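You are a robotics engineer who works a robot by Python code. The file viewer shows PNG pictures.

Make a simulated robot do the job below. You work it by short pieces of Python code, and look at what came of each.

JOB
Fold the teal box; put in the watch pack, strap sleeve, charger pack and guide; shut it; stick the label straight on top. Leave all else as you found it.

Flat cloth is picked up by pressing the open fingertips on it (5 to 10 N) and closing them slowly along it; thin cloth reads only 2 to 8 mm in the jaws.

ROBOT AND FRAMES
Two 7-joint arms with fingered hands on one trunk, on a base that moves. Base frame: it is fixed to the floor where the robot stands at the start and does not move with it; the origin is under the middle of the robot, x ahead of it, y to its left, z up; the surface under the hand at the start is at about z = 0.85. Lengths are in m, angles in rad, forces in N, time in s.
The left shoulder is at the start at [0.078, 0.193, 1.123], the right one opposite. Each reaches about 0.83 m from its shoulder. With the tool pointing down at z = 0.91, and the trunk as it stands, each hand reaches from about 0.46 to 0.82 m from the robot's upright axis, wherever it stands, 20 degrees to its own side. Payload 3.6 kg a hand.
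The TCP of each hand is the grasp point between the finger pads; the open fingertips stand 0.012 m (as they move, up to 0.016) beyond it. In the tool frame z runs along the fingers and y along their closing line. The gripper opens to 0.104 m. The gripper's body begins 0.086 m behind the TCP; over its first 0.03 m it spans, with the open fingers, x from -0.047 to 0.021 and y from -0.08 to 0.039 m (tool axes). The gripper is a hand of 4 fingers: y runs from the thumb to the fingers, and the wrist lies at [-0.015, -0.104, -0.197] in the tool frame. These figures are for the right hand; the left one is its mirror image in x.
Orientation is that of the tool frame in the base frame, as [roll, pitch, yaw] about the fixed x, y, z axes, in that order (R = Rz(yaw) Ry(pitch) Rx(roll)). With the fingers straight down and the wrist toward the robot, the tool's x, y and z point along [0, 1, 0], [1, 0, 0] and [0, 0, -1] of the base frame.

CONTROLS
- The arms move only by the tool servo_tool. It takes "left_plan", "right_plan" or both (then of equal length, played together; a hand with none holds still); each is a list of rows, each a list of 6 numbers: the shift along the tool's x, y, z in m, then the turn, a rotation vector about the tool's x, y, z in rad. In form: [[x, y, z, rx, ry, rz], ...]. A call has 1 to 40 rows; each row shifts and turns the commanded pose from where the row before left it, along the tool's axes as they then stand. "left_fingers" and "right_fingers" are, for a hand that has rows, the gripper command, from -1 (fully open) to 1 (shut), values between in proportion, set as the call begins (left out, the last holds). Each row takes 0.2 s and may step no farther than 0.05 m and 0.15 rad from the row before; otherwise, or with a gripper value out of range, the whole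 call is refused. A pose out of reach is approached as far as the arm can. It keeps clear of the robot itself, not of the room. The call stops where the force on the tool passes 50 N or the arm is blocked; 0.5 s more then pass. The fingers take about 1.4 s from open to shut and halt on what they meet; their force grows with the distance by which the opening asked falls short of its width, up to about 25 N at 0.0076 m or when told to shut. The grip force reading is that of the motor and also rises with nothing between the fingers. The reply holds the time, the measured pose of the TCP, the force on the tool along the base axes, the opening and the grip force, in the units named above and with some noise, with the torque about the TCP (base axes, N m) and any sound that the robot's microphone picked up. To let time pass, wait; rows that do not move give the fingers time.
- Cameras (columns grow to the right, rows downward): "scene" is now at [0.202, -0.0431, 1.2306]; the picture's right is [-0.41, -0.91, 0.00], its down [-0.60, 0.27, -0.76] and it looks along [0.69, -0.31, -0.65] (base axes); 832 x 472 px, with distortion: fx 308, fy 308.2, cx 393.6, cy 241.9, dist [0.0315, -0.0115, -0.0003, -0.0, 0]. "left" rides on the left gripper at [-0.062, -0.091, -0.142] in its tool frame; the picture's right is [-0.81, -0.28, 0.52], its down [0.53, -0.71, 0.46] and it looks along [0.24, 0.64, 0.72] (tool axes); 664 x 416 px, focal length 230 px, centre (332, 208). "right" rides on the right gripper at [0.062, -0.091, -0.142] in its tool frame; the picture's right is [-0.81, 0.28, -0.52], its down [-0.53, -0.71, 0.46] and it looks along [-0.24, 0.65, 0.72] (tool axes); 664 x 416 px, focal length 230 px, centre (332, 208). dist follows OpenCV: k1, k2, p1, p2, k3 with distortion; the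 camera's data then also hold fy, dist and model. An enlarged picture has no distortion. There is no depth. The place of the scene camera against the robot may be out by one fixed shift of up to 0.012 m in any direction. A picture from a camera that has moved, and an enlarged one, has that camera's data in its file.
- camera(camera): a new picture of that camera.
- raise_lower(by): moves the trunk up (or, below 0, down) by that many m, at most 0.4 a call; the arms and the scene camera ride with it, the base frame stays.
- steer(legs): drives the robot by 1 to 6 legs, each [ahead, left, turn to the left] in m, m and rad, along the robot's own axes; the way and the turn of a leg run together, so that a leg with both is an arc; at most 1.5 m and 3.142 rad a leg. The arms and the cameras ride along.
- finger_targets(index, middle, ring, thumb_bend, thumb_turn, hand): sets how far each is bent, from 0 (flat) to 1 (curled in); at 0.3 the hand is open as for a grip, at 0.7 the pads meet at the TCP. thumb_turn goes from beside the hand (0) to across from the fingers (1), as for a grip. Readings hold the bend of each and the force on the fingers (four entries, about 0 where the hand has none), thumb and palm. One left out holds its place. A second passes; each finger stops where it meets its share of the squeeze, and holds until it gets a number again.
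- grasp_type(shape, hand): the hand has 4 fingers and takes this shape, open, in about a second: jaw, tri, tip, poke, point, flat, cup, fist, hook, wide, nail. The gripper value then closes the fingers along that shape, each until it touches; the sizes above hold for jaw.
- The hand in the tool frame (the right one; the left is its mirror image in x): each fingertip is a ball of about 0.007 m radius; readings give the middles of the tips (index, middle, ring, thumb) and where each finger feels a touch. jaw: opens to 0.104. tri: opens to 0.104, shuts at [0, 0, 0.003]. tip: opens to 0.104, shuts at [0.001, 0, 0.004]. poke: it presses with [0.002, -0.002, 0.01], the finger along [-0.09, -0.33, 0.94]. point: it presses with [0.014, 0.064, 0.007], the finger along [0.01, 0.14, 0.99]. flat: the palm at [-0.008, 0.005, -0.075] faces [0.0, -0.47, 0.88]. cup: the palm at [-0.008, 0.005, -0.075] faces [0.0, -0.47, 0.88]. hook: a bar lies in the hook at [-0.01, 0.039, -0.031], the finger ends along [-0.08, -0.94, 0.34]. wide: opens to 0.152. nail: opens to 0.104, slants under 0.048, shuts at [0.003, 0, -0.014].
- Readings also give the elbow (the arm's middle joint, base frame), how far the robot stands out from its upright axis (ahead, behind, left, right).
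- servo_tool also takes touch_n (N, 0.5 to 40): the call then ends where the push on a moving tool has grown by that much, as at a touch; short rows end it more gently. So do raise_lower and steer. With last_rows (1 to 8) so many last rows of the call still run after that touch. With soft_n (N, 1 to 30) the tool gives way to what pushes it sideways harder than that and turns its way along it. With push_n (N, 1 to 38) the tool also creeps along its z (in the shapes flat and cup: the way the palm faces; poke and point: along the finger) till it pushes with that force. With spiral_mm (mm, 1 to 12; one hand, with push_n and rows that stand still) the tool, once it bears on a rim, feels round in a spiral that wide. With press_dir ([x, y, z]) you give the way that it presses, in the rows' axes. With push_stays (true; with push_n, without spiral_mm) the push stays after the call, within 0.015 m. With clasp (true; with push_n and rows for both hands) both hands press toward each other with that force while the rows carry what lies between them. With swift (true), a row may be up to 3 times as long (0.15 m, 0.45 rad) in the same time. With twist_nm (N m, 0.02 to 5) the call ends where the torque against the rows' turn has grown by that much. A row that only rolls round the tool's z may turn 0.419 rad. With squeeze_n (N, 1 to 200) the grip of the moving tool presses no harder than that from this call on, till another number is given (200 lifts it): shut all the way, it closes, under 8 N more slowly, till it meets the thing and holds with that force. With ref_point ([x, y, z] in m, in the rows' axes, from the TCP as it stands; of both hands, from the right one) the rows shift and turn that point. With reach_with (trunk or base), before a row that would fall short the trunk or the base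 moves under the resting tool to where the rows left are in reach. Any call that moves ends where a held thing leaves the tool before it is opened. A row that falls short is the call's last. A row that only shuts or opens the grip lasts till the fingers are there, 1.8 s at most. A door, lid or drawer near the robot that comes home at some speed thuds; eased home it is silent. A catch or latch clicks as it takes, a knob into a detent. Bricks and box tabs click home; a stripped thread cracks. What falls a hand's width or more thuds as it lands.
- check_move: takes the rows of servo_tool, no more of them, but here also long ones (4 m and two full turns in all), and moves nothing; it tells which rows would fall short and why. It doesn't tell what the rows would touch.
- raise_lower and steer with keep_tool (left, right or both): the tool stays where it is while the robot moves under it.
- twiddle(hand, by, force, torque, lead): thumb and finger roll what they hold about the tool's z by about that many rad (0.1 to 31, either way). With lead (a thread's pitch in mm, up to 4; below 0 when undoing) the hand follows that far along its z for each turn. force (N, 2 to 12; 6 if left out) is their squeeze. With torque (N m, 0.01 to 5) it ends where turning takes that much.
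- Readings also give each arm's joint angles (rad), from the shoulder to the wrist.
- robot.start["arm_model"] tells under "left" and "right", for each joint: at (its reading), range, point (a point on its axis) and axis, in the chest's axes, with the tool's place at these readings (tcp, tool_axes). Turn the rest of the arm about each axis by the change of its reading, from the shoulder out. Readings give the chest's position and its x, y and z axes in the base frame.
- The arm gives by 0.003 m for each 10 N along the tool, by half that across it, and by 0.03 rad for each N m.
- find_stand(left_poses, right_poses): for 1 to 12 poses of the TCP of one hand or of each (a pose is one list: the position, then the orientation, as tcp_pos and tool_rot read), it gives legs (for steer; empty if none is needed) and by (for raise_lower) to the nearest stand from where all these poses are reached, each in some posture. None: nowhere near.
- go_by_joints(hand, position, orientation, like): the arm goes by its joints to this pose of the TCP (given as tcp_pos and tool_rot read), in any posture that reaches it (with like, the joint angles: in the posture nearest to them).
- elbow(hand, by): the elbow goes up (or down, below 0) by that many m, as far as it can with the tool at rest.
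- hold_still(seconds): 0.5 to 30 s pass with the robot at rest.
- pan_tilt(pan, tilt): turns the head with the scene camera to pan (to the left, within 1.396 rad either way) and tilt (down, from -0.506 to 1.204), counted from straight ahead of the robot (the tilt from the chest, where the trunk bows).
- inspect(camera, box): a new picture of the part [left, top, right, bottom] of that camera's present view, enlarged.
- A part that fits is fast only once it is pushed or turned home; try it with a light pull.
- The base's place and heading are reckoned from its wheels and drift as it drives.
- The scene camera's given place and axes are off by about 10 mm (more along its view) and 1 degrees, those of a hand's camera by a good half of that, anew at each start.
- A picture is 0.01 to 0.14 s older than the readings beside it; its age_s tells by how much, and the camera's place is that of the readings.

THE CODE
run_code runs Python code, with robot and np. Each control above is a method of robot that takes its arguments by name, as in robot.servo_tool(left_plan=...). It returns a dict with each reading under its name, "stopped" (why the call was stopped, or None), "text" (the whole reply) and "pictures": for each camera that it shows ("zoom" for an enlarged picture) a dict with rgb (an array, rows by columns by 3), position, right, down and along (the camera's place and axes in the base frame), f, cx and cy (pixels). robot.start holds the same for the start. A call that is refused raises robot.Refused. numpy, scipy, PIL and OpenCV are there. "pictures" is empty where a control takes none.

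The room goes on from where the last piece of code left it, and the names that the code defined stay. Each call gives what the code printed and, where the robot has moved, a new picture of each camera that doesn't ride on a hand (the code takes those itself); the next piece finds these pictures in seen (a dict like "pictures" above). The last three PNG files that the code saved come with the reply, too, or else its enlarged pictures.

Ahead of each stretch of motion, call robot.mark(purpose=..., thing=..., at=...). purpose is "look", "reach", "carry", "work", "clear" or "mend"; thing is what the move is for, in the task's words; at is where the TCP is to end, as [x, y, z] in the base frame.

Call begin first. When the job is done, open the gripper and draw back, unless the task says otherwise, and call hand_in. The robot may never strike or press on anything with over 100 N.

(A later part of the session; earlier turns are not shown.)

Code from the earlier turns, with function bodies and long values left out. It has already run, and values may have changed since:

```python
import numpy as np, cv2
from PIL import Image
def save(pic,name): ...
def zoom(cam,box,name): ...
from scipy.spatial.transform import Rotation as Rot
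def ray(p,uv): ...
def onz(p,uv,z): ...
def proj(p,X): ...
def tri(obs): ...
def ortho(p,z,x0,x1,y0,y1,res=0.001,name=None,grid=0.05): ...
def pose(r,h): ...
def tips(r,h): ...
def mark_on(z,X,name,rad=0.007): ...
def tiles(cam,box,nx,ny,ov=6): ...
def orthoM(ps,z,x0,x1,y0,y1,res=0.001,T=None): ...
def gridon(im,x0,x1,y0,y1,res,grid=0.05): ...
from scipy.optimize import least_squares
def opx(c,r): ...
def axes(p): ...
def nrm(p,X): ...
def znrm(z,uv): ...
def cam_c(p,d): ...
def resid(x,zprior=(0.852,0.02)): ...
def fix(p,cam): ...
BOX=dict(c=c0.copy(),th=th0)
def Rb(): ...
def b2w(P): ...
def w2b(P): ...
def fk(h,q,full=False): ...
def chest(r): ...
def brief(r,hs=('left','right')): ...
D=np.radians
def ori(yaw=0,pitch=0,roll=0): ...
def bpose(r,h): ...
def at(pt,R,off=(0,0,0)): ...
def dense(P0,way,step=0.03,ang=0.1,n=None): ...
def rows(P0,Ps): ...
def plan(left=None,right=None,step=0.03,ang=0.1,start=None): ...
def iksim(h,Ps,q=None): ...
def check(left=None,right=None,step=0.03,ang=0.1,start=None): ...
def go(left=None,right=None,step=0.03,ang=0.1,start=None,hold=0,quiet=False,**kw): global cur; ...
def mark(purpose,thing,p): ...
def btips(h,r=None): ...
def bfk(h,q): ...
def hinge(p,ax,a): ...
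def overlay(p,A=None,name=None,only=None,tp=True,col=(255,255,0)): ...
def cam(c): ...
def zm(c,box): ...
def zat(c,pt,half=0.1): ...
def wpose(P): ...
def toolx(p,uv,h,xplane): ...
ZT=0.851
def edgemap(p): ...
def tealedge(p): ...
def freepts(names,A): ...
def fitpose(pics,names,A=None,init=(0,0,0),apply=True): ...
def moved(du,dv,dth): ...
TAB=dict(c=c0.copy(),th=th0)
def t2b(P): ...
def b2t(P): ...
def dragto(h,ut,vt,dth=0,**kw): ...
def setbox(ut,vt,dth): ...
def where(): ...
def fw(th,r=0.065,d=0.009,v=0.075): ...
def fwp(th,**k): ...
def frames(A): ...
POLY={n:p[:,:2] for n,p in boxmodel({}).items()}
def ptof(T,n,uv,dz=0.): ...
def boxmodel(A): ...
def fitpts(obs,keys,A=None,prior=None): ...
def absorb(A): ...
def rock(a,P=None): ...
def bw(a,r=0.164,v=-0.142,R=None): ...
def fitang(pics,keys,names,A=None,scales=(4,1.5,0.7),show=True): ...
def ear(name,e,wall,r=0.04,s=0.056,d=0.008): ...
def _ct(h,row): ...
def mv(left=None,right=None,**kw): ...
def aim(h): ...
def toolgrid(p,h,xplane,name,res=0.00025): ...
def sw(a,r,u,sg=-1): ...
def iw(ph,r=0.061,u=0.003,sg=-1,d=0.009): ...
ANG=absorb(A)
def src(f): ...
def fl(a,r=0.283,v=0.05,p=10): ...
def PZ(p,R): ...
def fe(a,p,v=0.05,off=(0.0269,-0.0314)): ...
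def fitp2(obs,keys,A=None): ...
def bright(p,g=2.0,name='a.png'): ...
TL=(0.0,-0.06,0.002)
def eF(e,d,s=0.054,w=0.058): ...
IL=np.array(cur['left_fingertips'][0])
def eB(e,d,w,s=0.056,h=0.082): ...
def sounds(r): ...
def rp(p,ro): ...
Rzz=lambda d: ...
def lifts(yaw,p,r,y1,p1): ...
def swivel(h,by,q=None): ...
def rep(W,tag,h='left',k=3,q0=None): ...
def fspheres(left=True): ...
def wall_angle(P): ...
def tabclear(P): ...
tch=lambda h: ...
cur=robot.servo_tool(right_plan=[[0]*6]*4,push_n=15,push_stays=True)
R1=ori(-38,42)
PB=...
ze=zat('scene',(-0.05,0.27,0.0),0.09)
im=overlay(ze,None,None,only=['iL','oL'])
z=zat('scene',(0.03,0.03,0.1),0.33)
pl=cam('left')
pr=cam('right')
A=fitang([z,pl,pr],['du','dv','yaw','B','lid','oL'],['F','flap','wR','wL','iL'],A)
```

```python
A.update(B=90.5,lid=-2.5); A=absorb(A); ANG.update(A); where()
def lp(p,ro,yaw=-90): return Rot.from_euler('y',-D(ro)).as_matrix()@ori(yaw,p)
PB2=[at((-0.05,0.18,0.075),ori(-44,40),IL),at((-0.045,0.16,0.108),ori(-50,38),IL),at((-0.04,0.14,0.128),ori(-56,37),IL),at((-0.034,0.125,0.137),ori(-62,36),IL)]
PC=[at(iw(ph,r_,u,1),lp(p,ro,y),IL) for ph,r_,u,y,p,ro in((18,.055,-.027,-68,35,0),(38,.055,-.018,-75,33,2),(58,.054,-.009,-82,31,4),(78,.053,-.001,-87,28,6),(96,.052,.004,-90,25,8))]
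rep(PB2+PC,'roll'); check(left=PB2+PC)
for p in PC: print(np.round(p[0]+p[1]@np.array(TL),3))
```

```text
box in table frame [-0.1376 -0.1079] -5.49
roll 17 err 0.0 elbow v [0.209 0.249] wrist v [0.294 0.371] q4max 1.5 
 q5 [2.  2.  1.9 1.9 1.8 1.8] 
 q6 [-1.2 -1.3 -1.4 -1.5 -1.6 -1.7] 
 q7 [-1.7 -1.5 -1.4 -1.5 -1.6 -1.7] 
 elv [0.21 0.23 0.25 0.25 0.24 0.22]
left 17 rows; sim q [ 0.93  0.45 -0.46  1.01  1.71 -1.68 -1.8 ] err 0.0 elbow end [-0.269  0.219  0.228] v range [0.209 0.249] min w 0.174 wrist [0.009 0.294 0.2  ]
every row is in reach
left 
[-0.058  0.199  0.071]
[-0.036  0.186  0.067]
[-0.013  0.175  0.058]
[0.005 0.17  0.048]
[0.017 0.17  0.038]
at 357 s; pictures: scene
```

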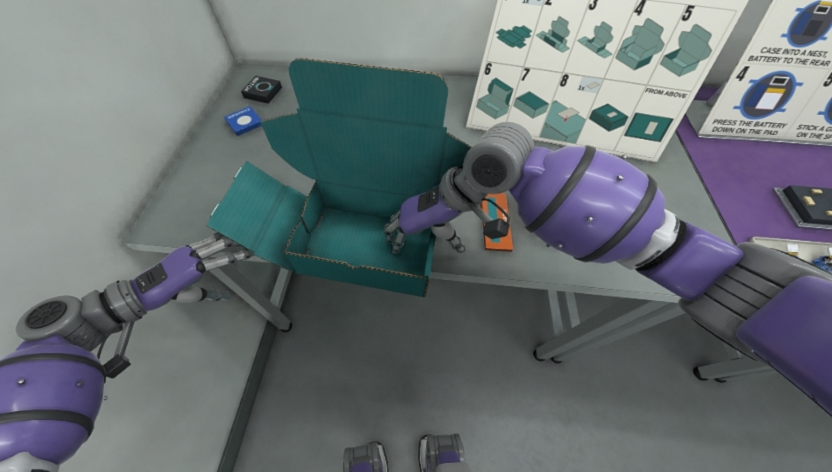

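```python
mark('work','left side wall of the teal box',PC[-1][0])
r=mv(left=PB2+PC,step=0.014,ang=0.07,hold=1); sounds(r); brief(cur,['right']); print(btips('left'),tch('left'))
z=zat('scene',(0.03,0.03,0.1),0.33); pl=cam('left'); pr=cam('right')
A=dict(ANG); A.update(du=0,dv=0,yaw=0,oL=90.5,tL=75,iL=18)
A=fitang([z,pl,pr],['du','dv','yaw','B','lid'],['F','flap','wR','wL'],A)
z1=zat('scene',(-0.05,0.1,0.07),0.06)
overlay(z,A,'a.png'); save(z1,'b.png'); overlay(pl,A,'c.png')
```

```text
left tcp(b) [0.0134 0.116  0.0639] F(b) [-0.8 -0.5  2.1] gap 0.0963 ff [2.0, 0.1, 0.0, 0.0, 0.0, 0.0] elbow(b) [-0.266  0.217  0.225] q [0.937, 0.449, -0.454, 1.002, 1.702, -1.684, -1.799]
[]
right tcp(b) [ 0.0089 -0.1055  0.0225] F(b) [ 1.2  0.1 14.3] gap 0.1034 ff [0.1, 13.5, 0.0, 0.1, 0.1, 0.0] elbow(b) [-0.106 -0.432  0.216] q [0.813, 0.611, -0.881, 1.817, 1.03, -1.272, -0.497]
[[0.0046 0.0677 0.0816]
 [0.021  0.061  0.0865]
 [0.0373 0.0615 0.0928]
 [0.0172 0.1691 0.0366]] [[-0.0058, 0.0493, 0.0087], None, None, None]
{'du': 0.1, 'dv': -0.5, 'yaw': 0.2, 'B': 90.3, 'lid': -1.3} inliers 173 of 527
at 363 s; pictures: scene, a.png, b.png, c.png
```

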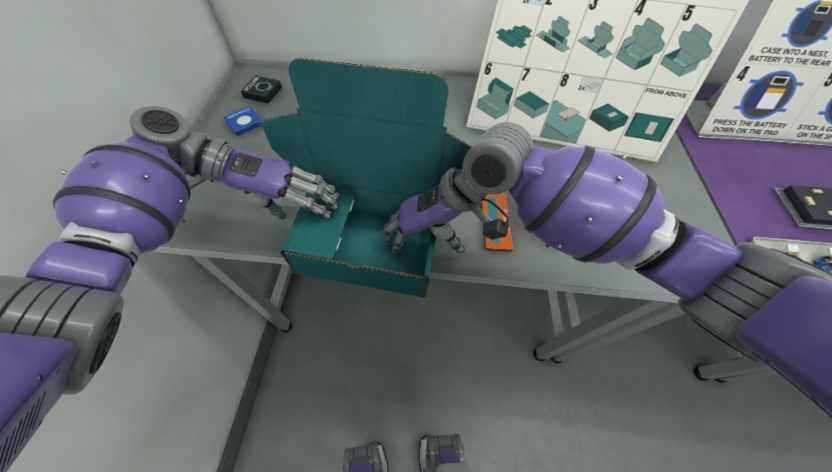

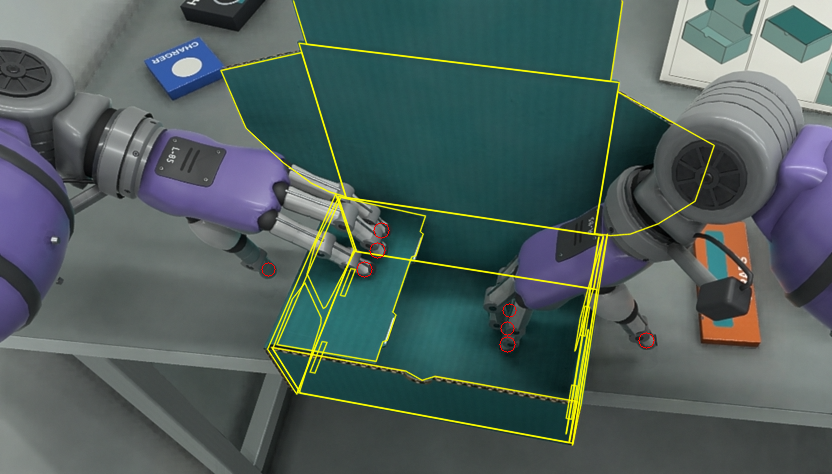

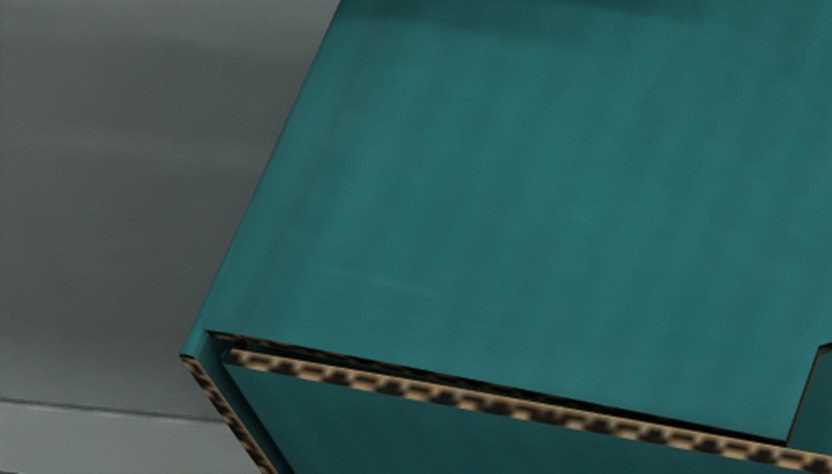

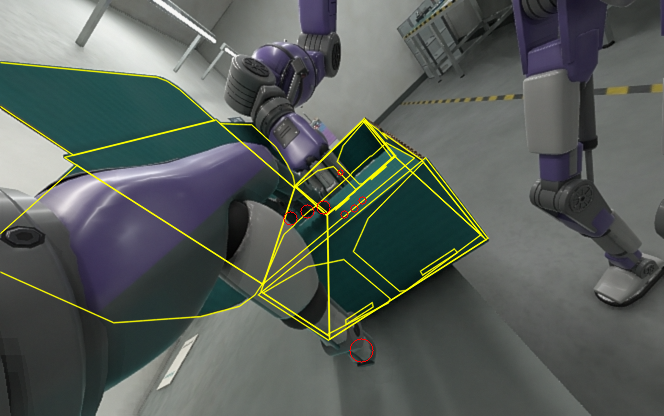

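```python
A=absorb(A); ANG.update(A); ANG.update(oL=89,tL=92,iL=5)
S1=[PZ((0.013,0.102,0.062),lp(14,8)),PZ((0.012,0.096,0.057),lp(3,8))]
S2=[PZ((0.012,0.1085,0.048),lp(2,8)),PZ((0.012,0.1115,0.04),lp(2,8))]
S3=[PZ((0.012,0.1148,0.033),lp(3,10))]
rep(S1+S2+S3,'close',k=1); check(left=S1+S2+S3)
```

```text
close 7 err 0.0002 elbow v [0.222 0.23 ] wrist v [0.211 0.274] q4max 1.43 
 q5 [1.6 1.6 1.5 1.4 1.4 1.4 1.4] 
 q6 [-1.6 -1.6 -1.5 -1.5 -1.5 -1.5 -1.5] 
 q7 [-1.7 -1.6 -1.5 -1.5 -1.5 -1.5 -1.6] 
 elv [0.22 0.22 0.23 0.23 0.23 0.23 0.23]
left 7 rows; sim q [ 0.85  0.53 -0.58  1.37  1.41 -1.47 -1.57] err 0.0002 elbow end [-0.296  0.229  0.217] v range [0.222 0.23 ] min w 0.217 wrist [-0.006  0.229  0.224]
every row is in reach
left
at 363 s; pictures: scene
```

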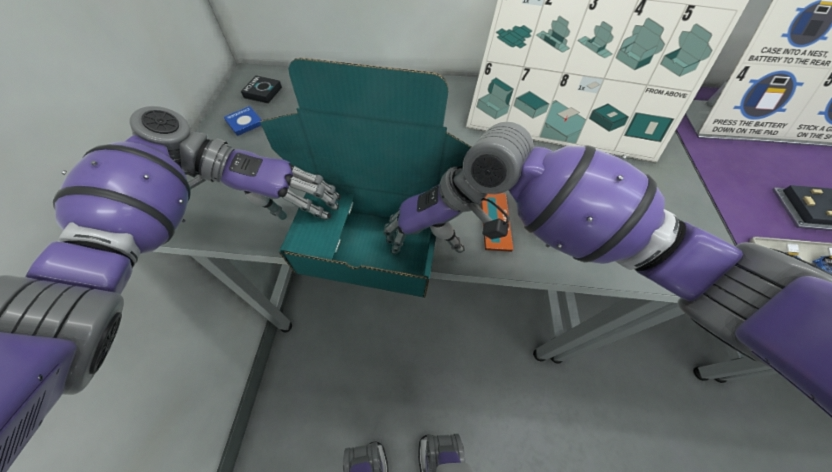

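```python
S1=[PZ((0.013,0.106,0.062),lp(14,8)),PZ((0.012,0.101,0.054),lp(3,8))]
mark('work','left side wall of the teal box',S3[-1][0])
r=mv(left=S1,step=0.008,ang=0.08,left_fingers=-0.2,squeeze_n=200); sounds(r); print(btips('left'),tch('left'))
ok=(not r['stopped']) and btips('left')[0][1]>0.055 and max(cur['left_finger forces'][:3])>0.8
if ok:
    r=mv(left=S2,step=0.007,ang=0.08,left_fingers=0.45); sounds(r); print(btips('left'),tch('left'))
brief(cur,['right'])
z=zat('scene',(0.0,0.05,0.06),0.2); z1=zat('scene',(-0.05,0.1,0.05),0.06); pr=zat('right',(0.0,0.11,0.04),0.1)
A=dict(ANG); A.update(tL=90,iL=68)
overlay(z,A,'a.png'); save(z1,'b.png'); bright(pr,1.4,'c.png')
```

```text
left tcp(b) [0.0139 0.1003 0.0568] F(b) [-0.1 -0.7  3. ] gap 0.0663 ff [1.0, 0.8, 0.1, 0.0, 0.0, 0.0] elbow(b) [-0.285  0.23   0.217] q [0.88, 0.508, -0.579, 1.414, 1.401, -1.52, -1.466]
[]
[[0.0099 0.0549 0.0528]
 [0.025  0.0592 0.0572]
 [0.0407 0.0585 0.0627]
 [0.0138 0.1298 0.0522]] [[-0.0061, 0.0418, 0.0105], [0.006, 0.0409, 0.0119], None, None]
right tcp(b) [ 0.0089 -0.1052  0.022 ] F(b) [ 2.5 -0.8 15.2] gap 0.1032 ff [0.0, 15.8, 0.0, 0.0, 0.0, 0.0] elbow(b) [-0.108 -0.431  0.216] q [0.813, 0.609, -0.883, 1.815, 1.03, -1.272, -0.497]
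at 365 s; pictures: scene, a.png, b.png, c.png
```

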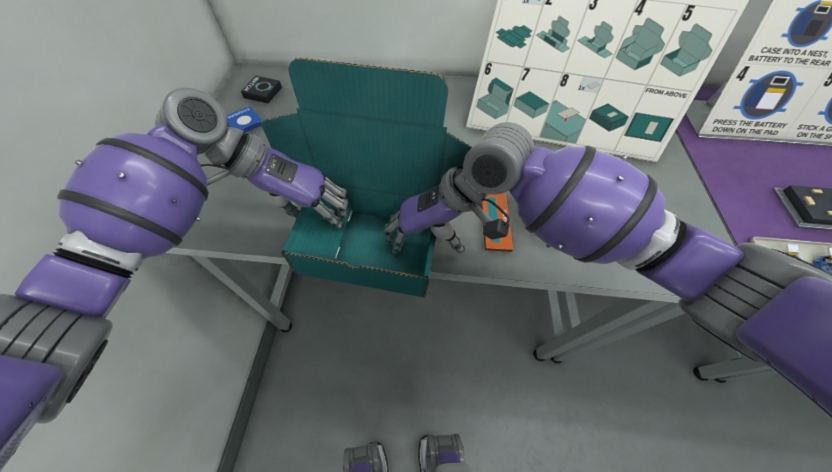

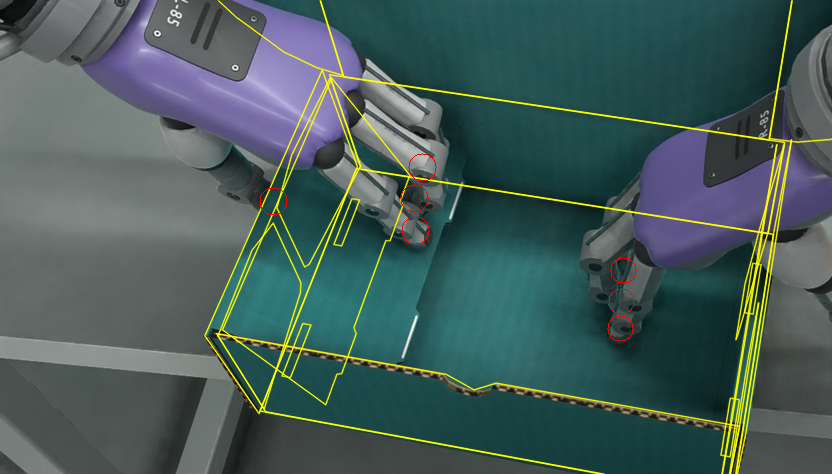

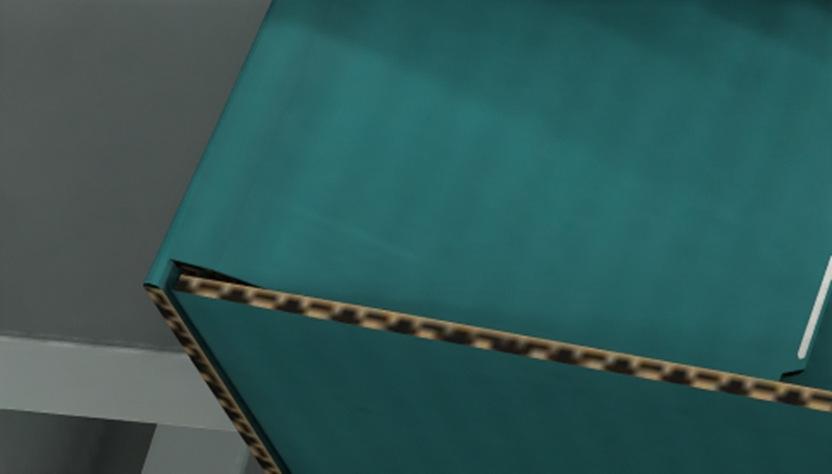

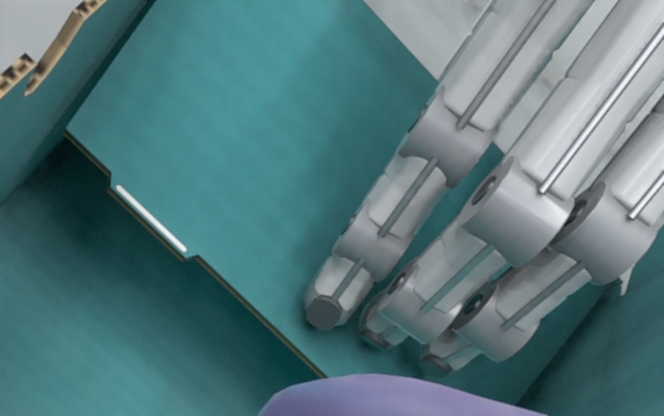

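```python
r=mv(left=S2,step=0.007,ang=0.08,left_fingers=0.45); sounds(r); print(btips('left'),tch('left'))
if not r['stopped']:
    r=mv(left=S3,step=0.005,ang=0.08,left_fingers=1,hold=3); sounds(r); print(btips('left'),tch('left'))
brief(cur,['right'])
z=zat('scene',(0.0,0.05,0.06),0.2); z1=zat('scene',(-0.05,0.1,0.05),0.06); pr=zat('right',(-0.02,0.11,0.03),0.08)
A=dict(ANG); A.update(oL=90,tL=90,iL=90)
overlay(z,A,'a.png'); save(z1,'b.png'); bright(pr,1.4,'c.png')
```

```text
left tcp(b) [0.0112 0.109  0.0407] F(b) [-0.2 -1.2  0.7] gap 0.0575 ff [0.2, 2.2, 0.0, 0.0, 0.0, 0.0] elbow(b) [-0.287  0.229  0.221] q [0.878, 0.51, -0.59, 1.375, 1.384, -1.513, -1.51]
[]
[[0.0056 0.0666 0.037 ]
 [0.0226 0.0698 0.0398]
 [0.0373 0.0708 0.0458]
 [0.0118 0.1355 0.0374]] [None, [0.0108, 0.036, 0.0083], None, None]
left tcp(b) [0.0115 0.1154 0.0337] F(b) [ 0.7 -1.7 -0.6] gap 0.0433 ff [0.2, 2.0, 0.3, 0.0, 0.0, 0.0] elbow(b) [-0.295  0.23   0.216] q [0.848, 0.522, -0.571, 1.375, 1.396, -1.48, -1.564]
[]
[[0.0055 0.0803 0.0305]
 [0.0237 0.0823 0.0325]
 [0.0376 0.085  0.0393]
 [0.0108 0.1326 0.0311]] [None, [0.0107, 0.0272, 0.0053], [0.0271, 0.0235, 0.0029], None]
right tcp(b) [ 0.0077 -0.105   0.0238] F(b) [ 2.4 -0.2 13.5] gap 0.1022 ff [0.0, 13.2, 0.1, 0.0, 0.0, 0.0] elbow(b) [-0.107 -0.431  0.215] q [0.813, 0.609, -0.885, 1.817, 1.028, -1.274, -0.496]
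at 368 s; pictures: scene, a.png, b.png, c.png
```

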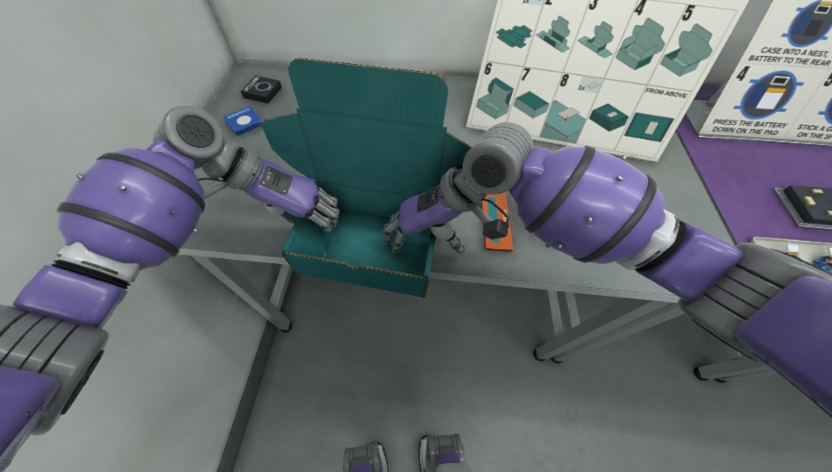

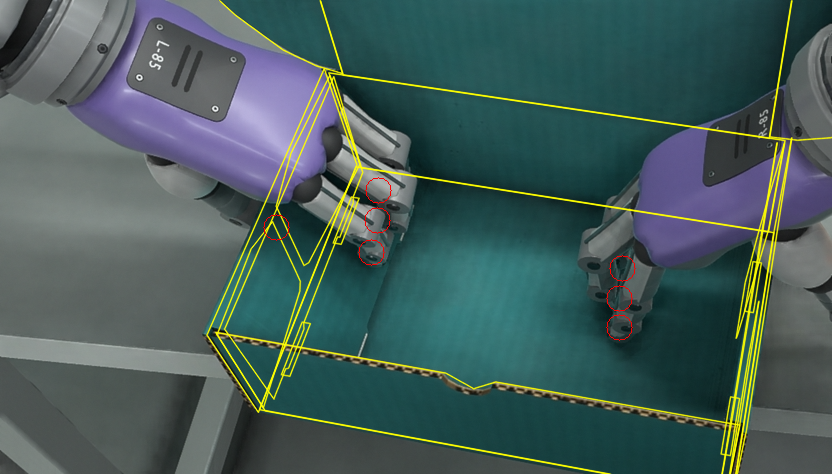

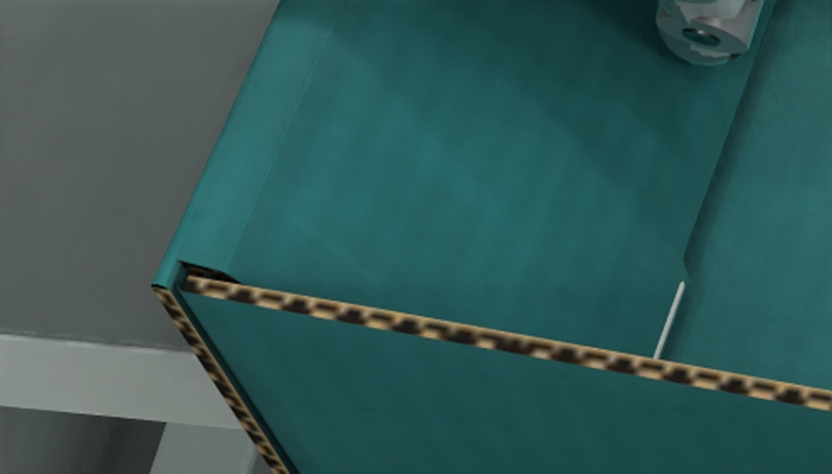

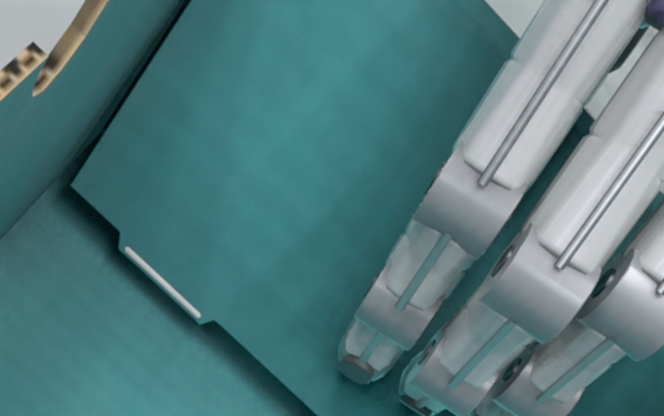

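```python
for k in range(3):
    cur=robot.servo_tool(left_plan=[[0]*6]*6,left_fingers=1); sounds(cur); print(cur['stopped'],cur['left_finger_gap'],cur['left_finger forces'],cur['left_grip_force'])
    if cur['left_grip_force']>20 or 'heard' in cur: break
brief(cur); print(btips('left'),tch('left'))
z=zat('scene',(0.0,0.05,0.06),0.2); z1=zat('scene',(-0.05,0.1,0.05),0.06); pr=zat('right',(-0.02,0.11,0.03),0.08)
overlay(z,A,'a.png'); save(z1,'b.png'); bright(pr,1.4,'c.png')
```

```text
[]
None 0.0242 [6.8, 6.8, 1.9, 0.0, 19.4, 0.1] 25.5
left tcp(b) [0.0111 0.1159 0.0341] F(b) [-0.2  2.7  0.2] gap 0.0242 ff [6.8, 6.8, 1.9, 0.0, 19.4, 0.1] elbow(b) [-0.295  0.23   0.216] q [0.85, 0.524, -0.571, 1.372, 1.396, -1.482, -1.567]
right tcp(b) [ 0.0077 -0.1045  0.0241] F(b) [ 1.6 -0.3 17. ] gap 0.103 ff [0.1, 17.2, 0.0, 0.0, 0.0, 0.0] elbow(b) [-0.103 -0.431  0.217] q [0.812, 0.611, -0.881, 1.817, 1.03, -1.269, -0.499]
[[0.0052 0.0932 0.0309]
 [0.0228 0.0928 0.033 ]
 [0.0385 0.0952 0.0396]
 [0.0112 0.1255 0.0313]] [[-0.0063, 0.0195, 0.0042], [0.0107, 0.018, 0.0045], [0.0276, 0.0158, 0.0024], [-0.0013, -0.0055, 0.0013]]
at 371 s; pictures: scene, a.png, b.png, c.png
```

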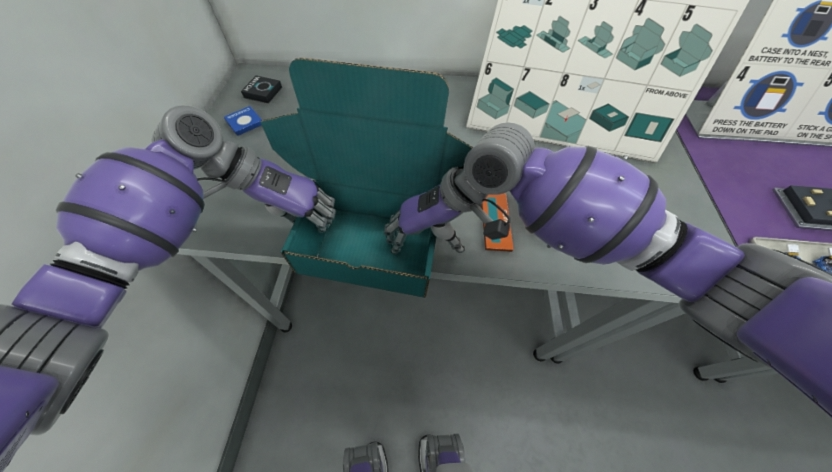

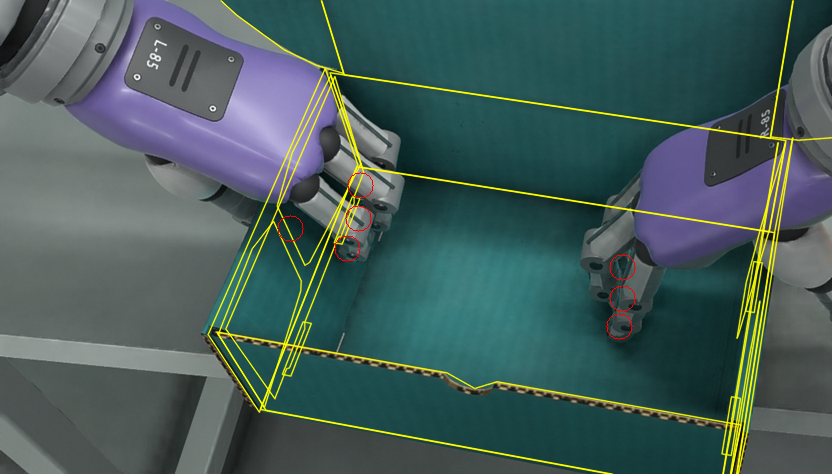

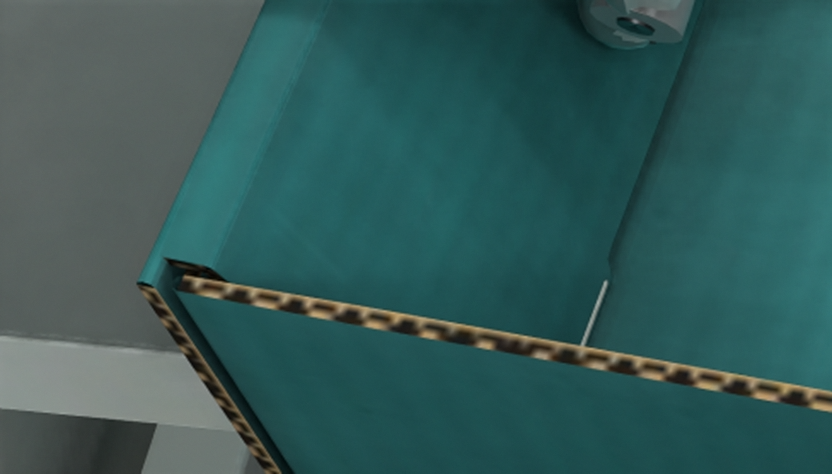

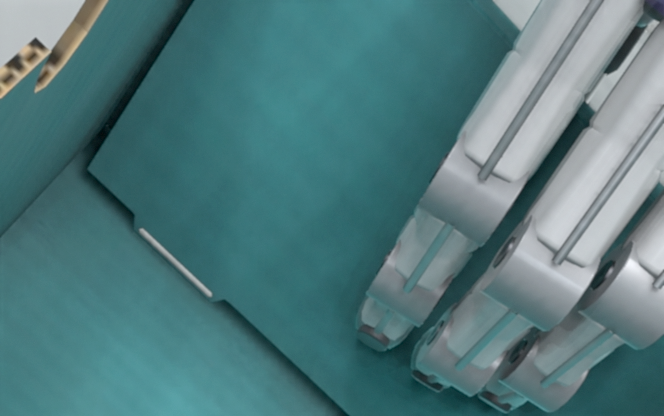

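```python
pa,Ra=aim('left'); tt=np.array(cur['left_fingertips'][3]); piv=pa+Ra@tt
PL=[at(piv+np.array([0,0.001,0.001]),lp(14,10),tt)]
r=mv(left=PL,step=0.005,ang=0.035,left_fingers=1,hold=3); sounds(r); brief(cur,['right']); print(btips('left'),tch('left'))
z1=zat('scene',(-0.05,0.1,0.05),0.06); pr=zat('right',(-0.02,0.11,0.03),0.08)
save(z1,'b.png'); bright(pr,1.4,'c.png')
```

```text
left tcp(b) [0.0109 0.1196 0.0336] F(b) [-1.4  6.5 -0.9] gap 0.016 ff [4.4, 5.7, 3.2, 0.0, 20.5, 0.0] elbow(b) [-0.295  0.224  0.215] q [0.855, 0.494, -0.497, 1.19, 1.56, -1.543, -1.738]
[]
right tcp(b) [ 0.0077 -0.1046  0.0237] F(b) [-0.3 -3.4 18.2] gap 0.1033 ff [0.0, 17.6, 0.0, 0.1, 0.0, 0.0] elbow(b) [-0.103 -0.431  0.217] q [0.813, 0.613, -0.881, 1.819, 1.035, -1.274, -0.501]
[[0.0045 0.1036 0.0342]
 [0.0209 0.1034 0.0364]
 [0.0367 0.1032 0.0423]
 [0.0103 0.1227 0.0332]] [[-0.0051, 0.0104, 0.0005], [0.011, 0.0107, 0.0022], [0.0271, 0.0121, -0.0025], [-0.0004, 0.0021, 0.0009]]
at 375 s; pictures: scene, b.png, c.png
```

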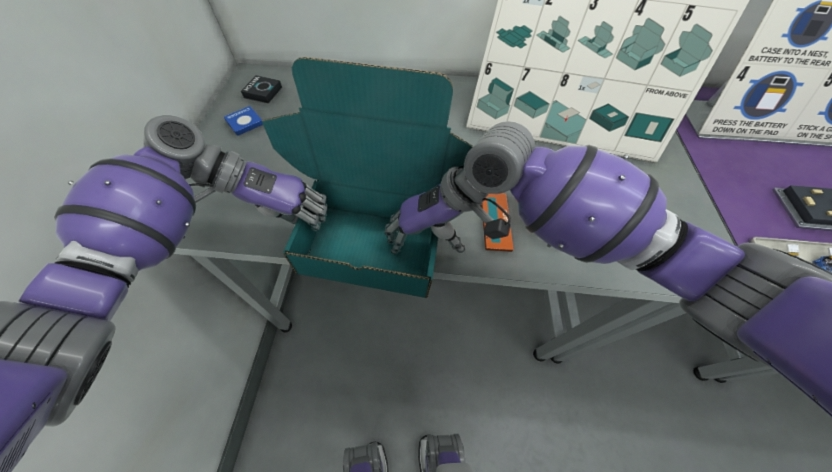

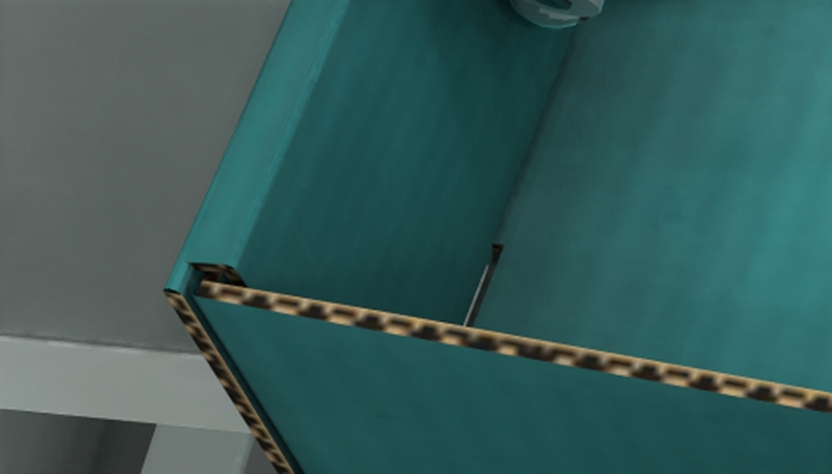

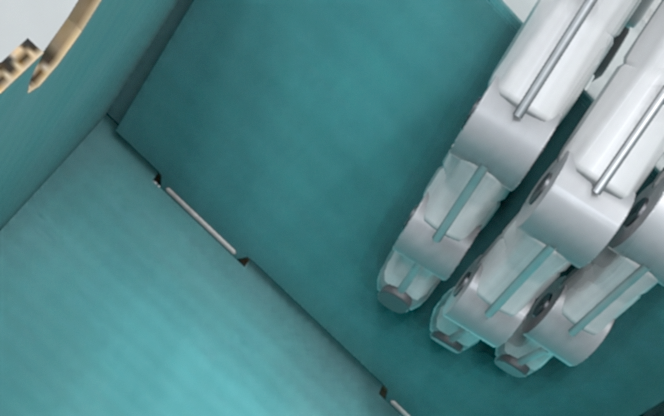

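```python
offL=np.array([-0.006,0.0065,0.003]); pa,Ra=aim('left'); piv=pa+Ra@offL; print(piv)
PL=[at(piv+np.array([0,0.0012,-0.004]),lp(8,12),offL),at(piv+np.array([0,0.0015,-0.013]),lp(6,14),offL)]
mark('work','left side wall of the teal box',PL[-1][0])
r=mv(left=PL,step=0.003,ang=0.04,left_fingers=1,hold=1); sounds(r); brief(cur,['right']); print(btips('left'),tch('left'))
z1=zat('scene',(-0.05,0.1,0.05),0.06); pr=zat('right',(-0.02,0.11,0.03),0.08)
save(z1,'b.png'); bright(pr,1.4,'c.png')
```

```text
[0.0054 0.1098 0.0337]
SOUND heard click, click
left tcp(b) [0.0097 0.1213 0.0298] F(b) [-1.3  7.6 13.7] gap 0.0157 ff [4.6, 7.5, 3.6, 0.0, 22.9, 0.1] elbow(b) [-0.308  0.233  0.212] q [0.81, 0.548, -0.538, 1.36, 1.475, -1.433, -1.679]
['heard: click, click']
SOUND heard click, click
right tcp(b) [ 0.0064 -0.1068  0.0229] F(b) [ 1.2 -5.  16. ] gap 0.1027 ff [0.0, 16.1, 0.1, 0.0, 0.1, 0.0] elbow(b) [-0.104 -0.433  0.217] q [0.815, 0.613, -0.881, 1.819, 1.03, -1.278, -0.496]
[[0.0044 0.1042 0.0271]
 [0.0199 0.105  0.0313]
 [0.036  0.1043 0.0396]
 [0.0082 0.1239 0.0293]] [[-0.0056, 0.012, 0.0012], [0.0108, 0.0115, 0.0031], [0.0272, 0.012, -0.0021], [-0.0002, 0.0026, -0.0008]]
at 377 s; pictures: scene, b.png, c.png
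```

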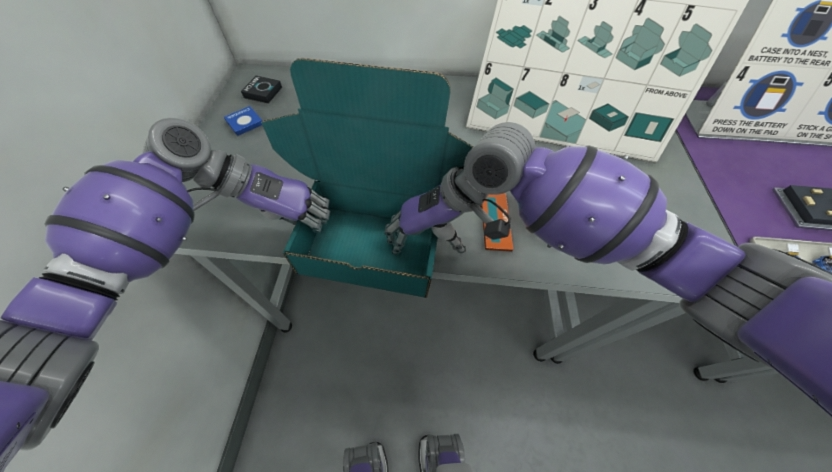

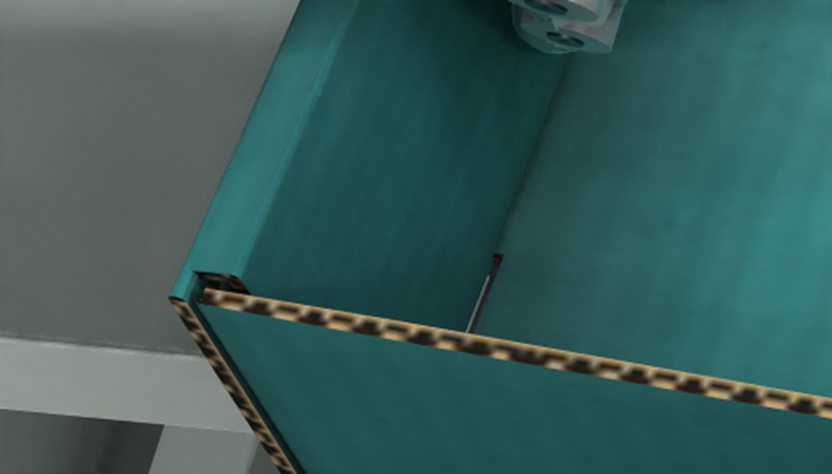

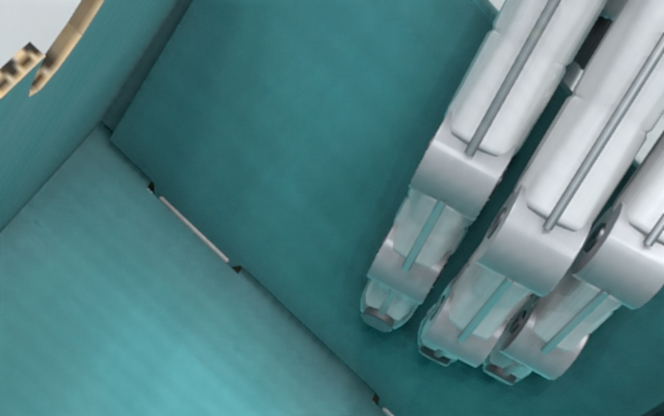

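```python
ANG.update(oL=90,tL=90,iL=90,eFL=90,eBL=90,F=90.5)
s1=zm('scene',[465,0,690,165]); s2=zm('scene',[205,65,305,145]); s3=cam('scene')
save(s1,'a.png'); save(s2,'b.png'); save(s3,'c.png')
print(POLY['wL'],POLY['flap'],POLY['lid'])
cp,cR=chest(cur); print('chest',b2t(w2b(cp)), 'shoulders',[np.round(b2t(w2b(fk(h,np.array(cur[h+'_joint angles']),True)[2][1]@cR.T+cp)),3) for h in('left','right')],cur['stands out'],cur['robot x, y, heading'])
```

```text
[[0.156  0.1075]
 [0.159  0.121 ]
 [0.167  0.136 ]
 [0.187  0.155 ]
 [0.22   0.176 ]
 [0.273  0.176 ]
 [0.297  0.1075]] [[ 0.304 -0.102]
 [ 0.358 -0.102]
 [ 0.371 -0.095]
 [ 0.376 -0.082]
 [ 0.376  0.082]
 [ 0.371  0.095]
 [ 0.358  0.102]
 [ 0.304  0.102]] [[ 0.155  -0.1075]
 [ 0.304  -0.1075]
 [ 0.304   0.1075]
 [ 0.155   0.1075]]
chest [-0.5341 -0.2219  0.4359] shoulders [array([-0.556, -0.029,  0.431]), array([-0.475, -0.406,  0.431])] [0.52, 0.26, 0.417, 0.43] [-0.0211, -0.209, -0.002]
at 377 s; pictures: a.png, b.png, c.png
```

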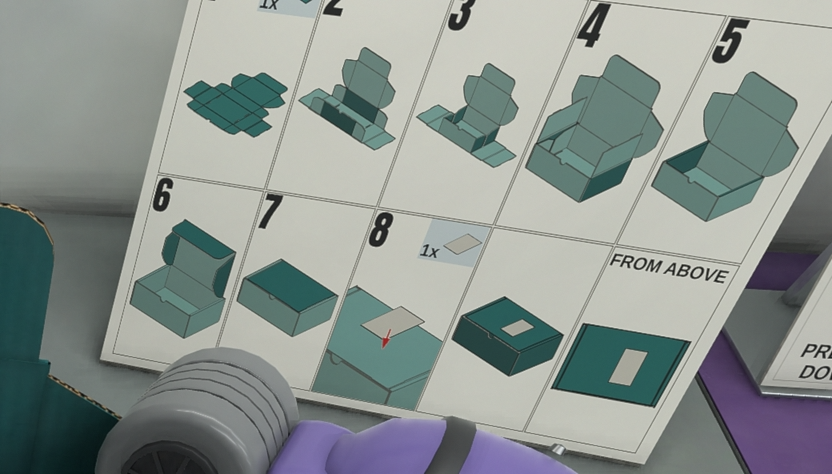

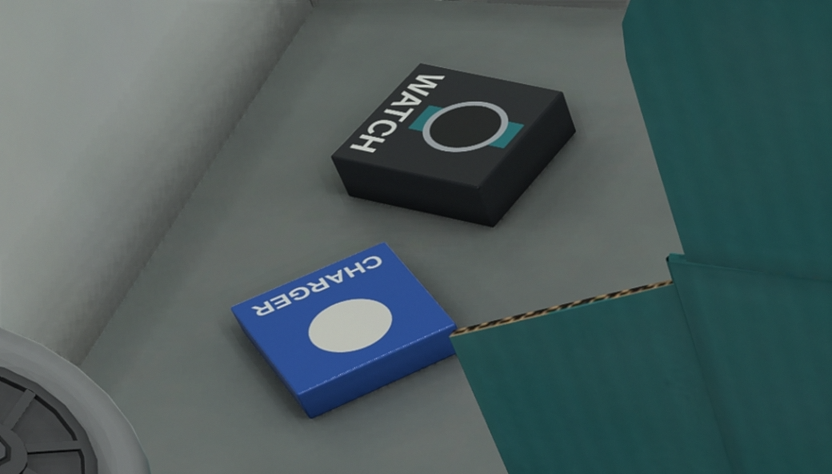

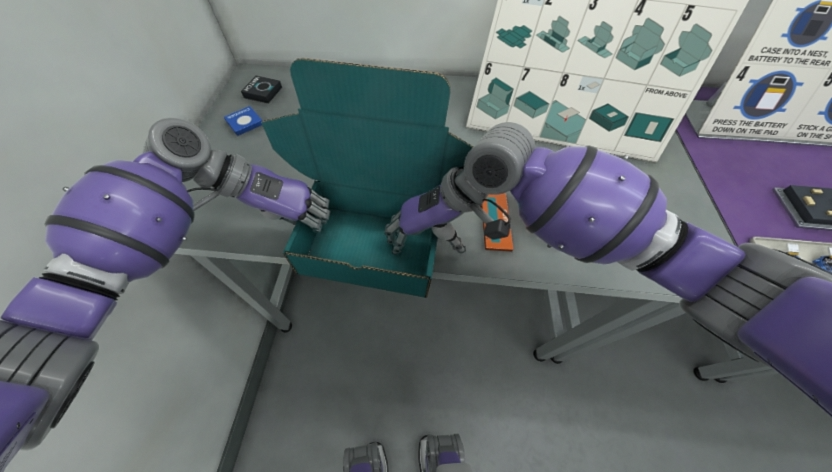

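```python
w2t=lambda X:b2t(w2b(X))
def fitblock(obs,x0):
    "obs: (pic,(sx,sy,top),px); params u,v,deg,lx,ly,h in the table frame"
    def pt(x,c):
        a=D(x[2]); l=np.array([c[0]*x[3]/2,c[1]*x[4]/2]); return b2w(t2b([x[0]+np.cos(a)*l[0]-np.sin(a)*l[1],x[1]+np.sin(a)*l[0]+np.cos(a)*l[1],c[2]*x[5]]))
    def res(x): return np.concatenate([(proj(p,pt(x,c))[0]-px)*((pt(x,c)-p['position'])@p['along'])/p['f']*1000 for p,c,px in obs])
    s=least_squares(res,x0,x_scale=[.001,.001,1,.001,.001,.001]); print(np.round(s.x,4),'res',np.round(s.fun,1)); return s.x
WATCH=fitblock([(s2,(-1,1,1),(333,156)),(s2,(1,1,1),(420,64)),(s2,(1,-1,1),(563,92)),(s2,(-1,-1,1),(481,188)),(s2,(-1,1,0),(349,194)),(s2,(-1,-1,0),(494,226)),(s2,(1,-1,0),(576,131))],[0.32,0.245,-12,.075,.075,.02])
CHG=fitblock([(s2,(-1,1,1),(232,308)),(s2,(1,1,1),(386,242)),(s2,(1,-1,1),(457,324)),(s2,(-1,-1,1),(299,394)),(s2,(-1,-1,0),(311,418))],[0.19,0.25,-45,.07,.07,.012])
for n,px in(('sign BL',(468,127)),('sign BR',(658,162)),('wall-table corner',(236,62)),('table left front',(124,245)),('table back',(400,69))): print(n,np.round(w2t(onz(s3,px,ZT)),3))
o,d=ray(s3,(497,0)); print('ray of sign left edge top',[np.round(w2t(o+d*k),3) for k in (0.75,0.85,0.95)])
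```

```text
[  0.3136   0.2478 -12.4246   0.0733   0.0746   0.0184] res [-0.4  0.1  0.1  0.   0.1  0.3 -0.5 -0.2  0.3  0.1  0.4 -0.2  0.  -0.2]
[  0.1897   0.2544 -45.9621   0.0695   0.069    0.0116] res [-0.  -0.   0.1  0.  -0.1 -0.1 -0.1  0.2  0.2 -0.1]
sign BL [ 0.226 -0.3    0.   ]
sign BR [ 0.142 -0.712  0.   ]
wall-table corner [0.447 0.373 0.   ]
table left front [-0.178  0.359  0.   ]
table back [ 0.458 -0.11   0.   ]
ray of sign left edge top [array([ 0.268, -0.305,  0.243]), array([ 0.36 , -0.32 ,  0.208]), array([ 0.452, -0.335,  0.172])]
at 377 s; pictures: none, as the robot has not moved
```

```python
z=zat('scene',(0.03,0.0,0.1),0.3); pl=cam('left'); pr=cam('right')
A=dict(ANG); A.update(du=0,dv=-2,yaw=0.3)
A=fitang([z,pl,pr],['du','dv','yaw','B','lid'],['F','flap','wR','wL'],A); A=absorb(A); ANG.update(A); where()
def RT(): return Rot.from_euler('z',TAB['th']-BOX['th']).as_matrix()
def TP(p,R=None): return (np.array(t2b(p),float),RT()@R)
pa,Ra=aim('left'); pm,Rm=bpose(cur,'left'); print(pa,pm)
c1=np.array(t2b([-0.045,-0.06,0])); dth=TAB['th']+D(1.5)-BOX['th']; print(c1,np.degrees(dth))
def carry(p,R,f):
    Q=Rot.from_euler('z',dth*f).as_matrix(); return (Q@p+c1*f,Q@R)
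p0=np.array([pm[0],pm[1]+0.001,pm[2]+0.0005]); R0=Rm
PL=[carry(p0,R0,f) for f in(0.0,0.5,1.0)]
pra,Rra=aim('right')
PR=[PZ(pra+np.array([0,0,0.11]),Rra),TP((-0.14,-0.30,0.19),ori(88,0)),TP((-0.16,-0.39,0.23),ori(85,0))]
check(left=PL,right=PR)
```

```text
{'du': -1.2, 'dv': -1.0, 'yaw': -0.0, 'B': 88.2, 'lid': 1.7} inliers 136 of 527
box in table frame [-0.1389 -0.1092] -5.32
[0.0118 0.1192 0.0245] [0.0108 0.1222 0.0298]
[0.0889 0.0577 0.    ] 6.817291950518746
left 12 rows; sim q [ 1.08  0.41 -0.54  0.81  1.45 -1.43 -1.88] err 0.0002 elbow end [-0.234  0.218  0.254] v range [0.218 0.235] min w 0.213 wrist [0.04  0.303 0.213]
right 12 rows; sim q [ 0.57  1.32 -0.2   2.17  1.82 -1.28 -0.63] err 0.0001 elbow end [-0.165 -0.598  0.362] v range [-0.598 -0.432] min w 0.222 wrist [ 0.021 -0.386  0.427]
every row is in reach
left
at 377 s; pictures: scene, 885_zoom.png
```

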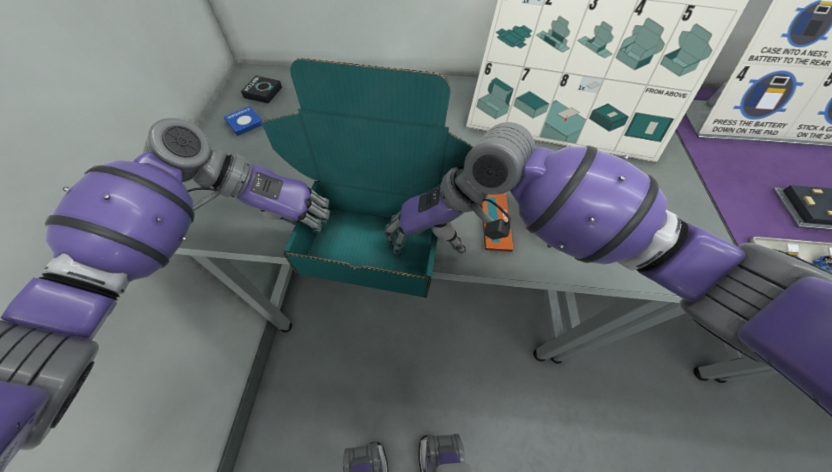

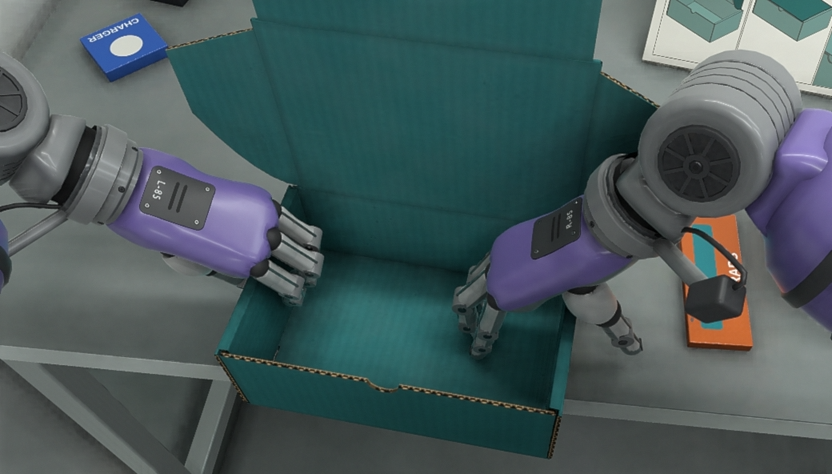

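```python
print(c1,dth)
for p in PL: print('L',np.round(p[0],3))
for p in PR: print('R',np.round(p[0],3))
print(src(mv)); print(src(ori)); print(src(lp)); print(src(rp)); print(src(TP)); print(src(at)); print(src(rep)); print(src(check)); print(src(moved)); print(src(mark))
p=cam('scene'); save(p,'s.png') if False else None
print(BOX,TAB)
```

```text
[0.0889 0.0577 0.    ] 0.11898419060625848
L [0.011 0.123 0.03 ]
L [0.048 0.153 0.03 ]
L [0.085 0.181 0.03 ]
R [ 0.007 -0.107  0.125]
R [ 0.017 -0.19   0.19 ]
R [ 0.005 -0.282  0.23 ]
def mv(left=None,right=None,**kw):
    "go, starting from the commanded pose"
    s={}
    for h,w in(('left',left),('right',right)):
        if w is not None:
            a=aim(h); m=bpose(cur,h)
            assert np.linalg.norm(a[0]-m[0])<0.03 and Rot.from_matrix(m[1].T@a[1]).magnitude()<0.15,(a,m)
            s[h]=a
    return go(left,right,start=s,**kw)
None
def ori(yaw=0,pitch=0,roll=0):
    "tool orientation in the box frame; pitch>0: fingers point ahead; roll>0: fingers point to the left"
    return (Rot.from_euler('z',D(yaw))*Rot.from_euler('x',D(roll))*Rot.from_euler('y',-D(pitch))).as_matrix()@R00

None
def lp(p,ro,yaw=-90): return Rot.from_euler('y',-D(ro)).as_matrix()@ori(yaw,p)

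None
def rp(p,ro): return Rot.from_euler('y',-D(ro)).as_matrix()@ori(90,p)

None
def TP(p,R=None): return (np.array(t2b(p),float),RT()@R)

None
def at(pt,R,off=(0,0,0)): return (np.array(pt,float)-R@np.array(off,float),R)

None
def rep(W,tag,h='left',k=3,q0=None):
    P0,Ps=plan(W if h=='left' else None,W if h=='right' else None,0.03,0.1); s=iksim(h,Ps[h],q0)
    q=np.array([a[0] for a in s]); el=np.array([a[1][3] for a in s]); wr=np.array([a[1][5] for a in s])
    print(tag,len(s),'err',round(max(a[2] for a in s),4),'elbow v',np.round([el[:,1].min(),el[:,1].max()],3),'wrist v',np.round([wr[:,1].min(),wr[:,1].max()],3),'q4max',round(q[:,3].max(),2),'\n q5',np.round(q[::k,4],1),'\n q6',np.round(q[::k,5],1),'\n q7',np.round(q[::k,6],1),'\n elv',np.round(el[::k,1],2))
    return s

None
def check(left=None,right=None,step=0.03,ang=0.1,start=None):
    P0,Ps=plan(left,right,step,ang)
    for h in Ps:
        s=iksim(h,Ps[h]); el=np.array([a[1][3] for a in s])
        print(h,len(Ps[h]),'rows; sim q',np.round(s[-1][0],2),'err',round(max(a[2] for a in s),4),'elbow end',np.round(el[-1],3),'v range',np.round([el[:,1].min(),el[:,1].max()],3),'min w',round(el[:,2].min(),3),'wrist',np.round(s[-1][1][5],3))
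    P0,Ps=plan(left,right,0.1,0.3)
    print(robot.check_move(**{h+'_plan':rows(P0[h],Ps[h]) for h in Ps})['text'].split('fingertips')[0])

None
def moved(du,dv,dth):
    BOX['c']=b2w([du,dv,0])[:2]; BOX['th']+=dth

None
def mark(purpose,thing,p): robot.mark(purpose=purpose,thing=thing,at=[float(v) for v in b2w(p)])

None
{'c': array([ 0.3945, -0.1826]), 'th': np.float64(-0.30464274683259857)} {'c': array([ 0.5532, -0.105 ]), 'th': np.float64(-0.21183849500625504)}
at 377 s; pictures: none, as the robot has not moved
```

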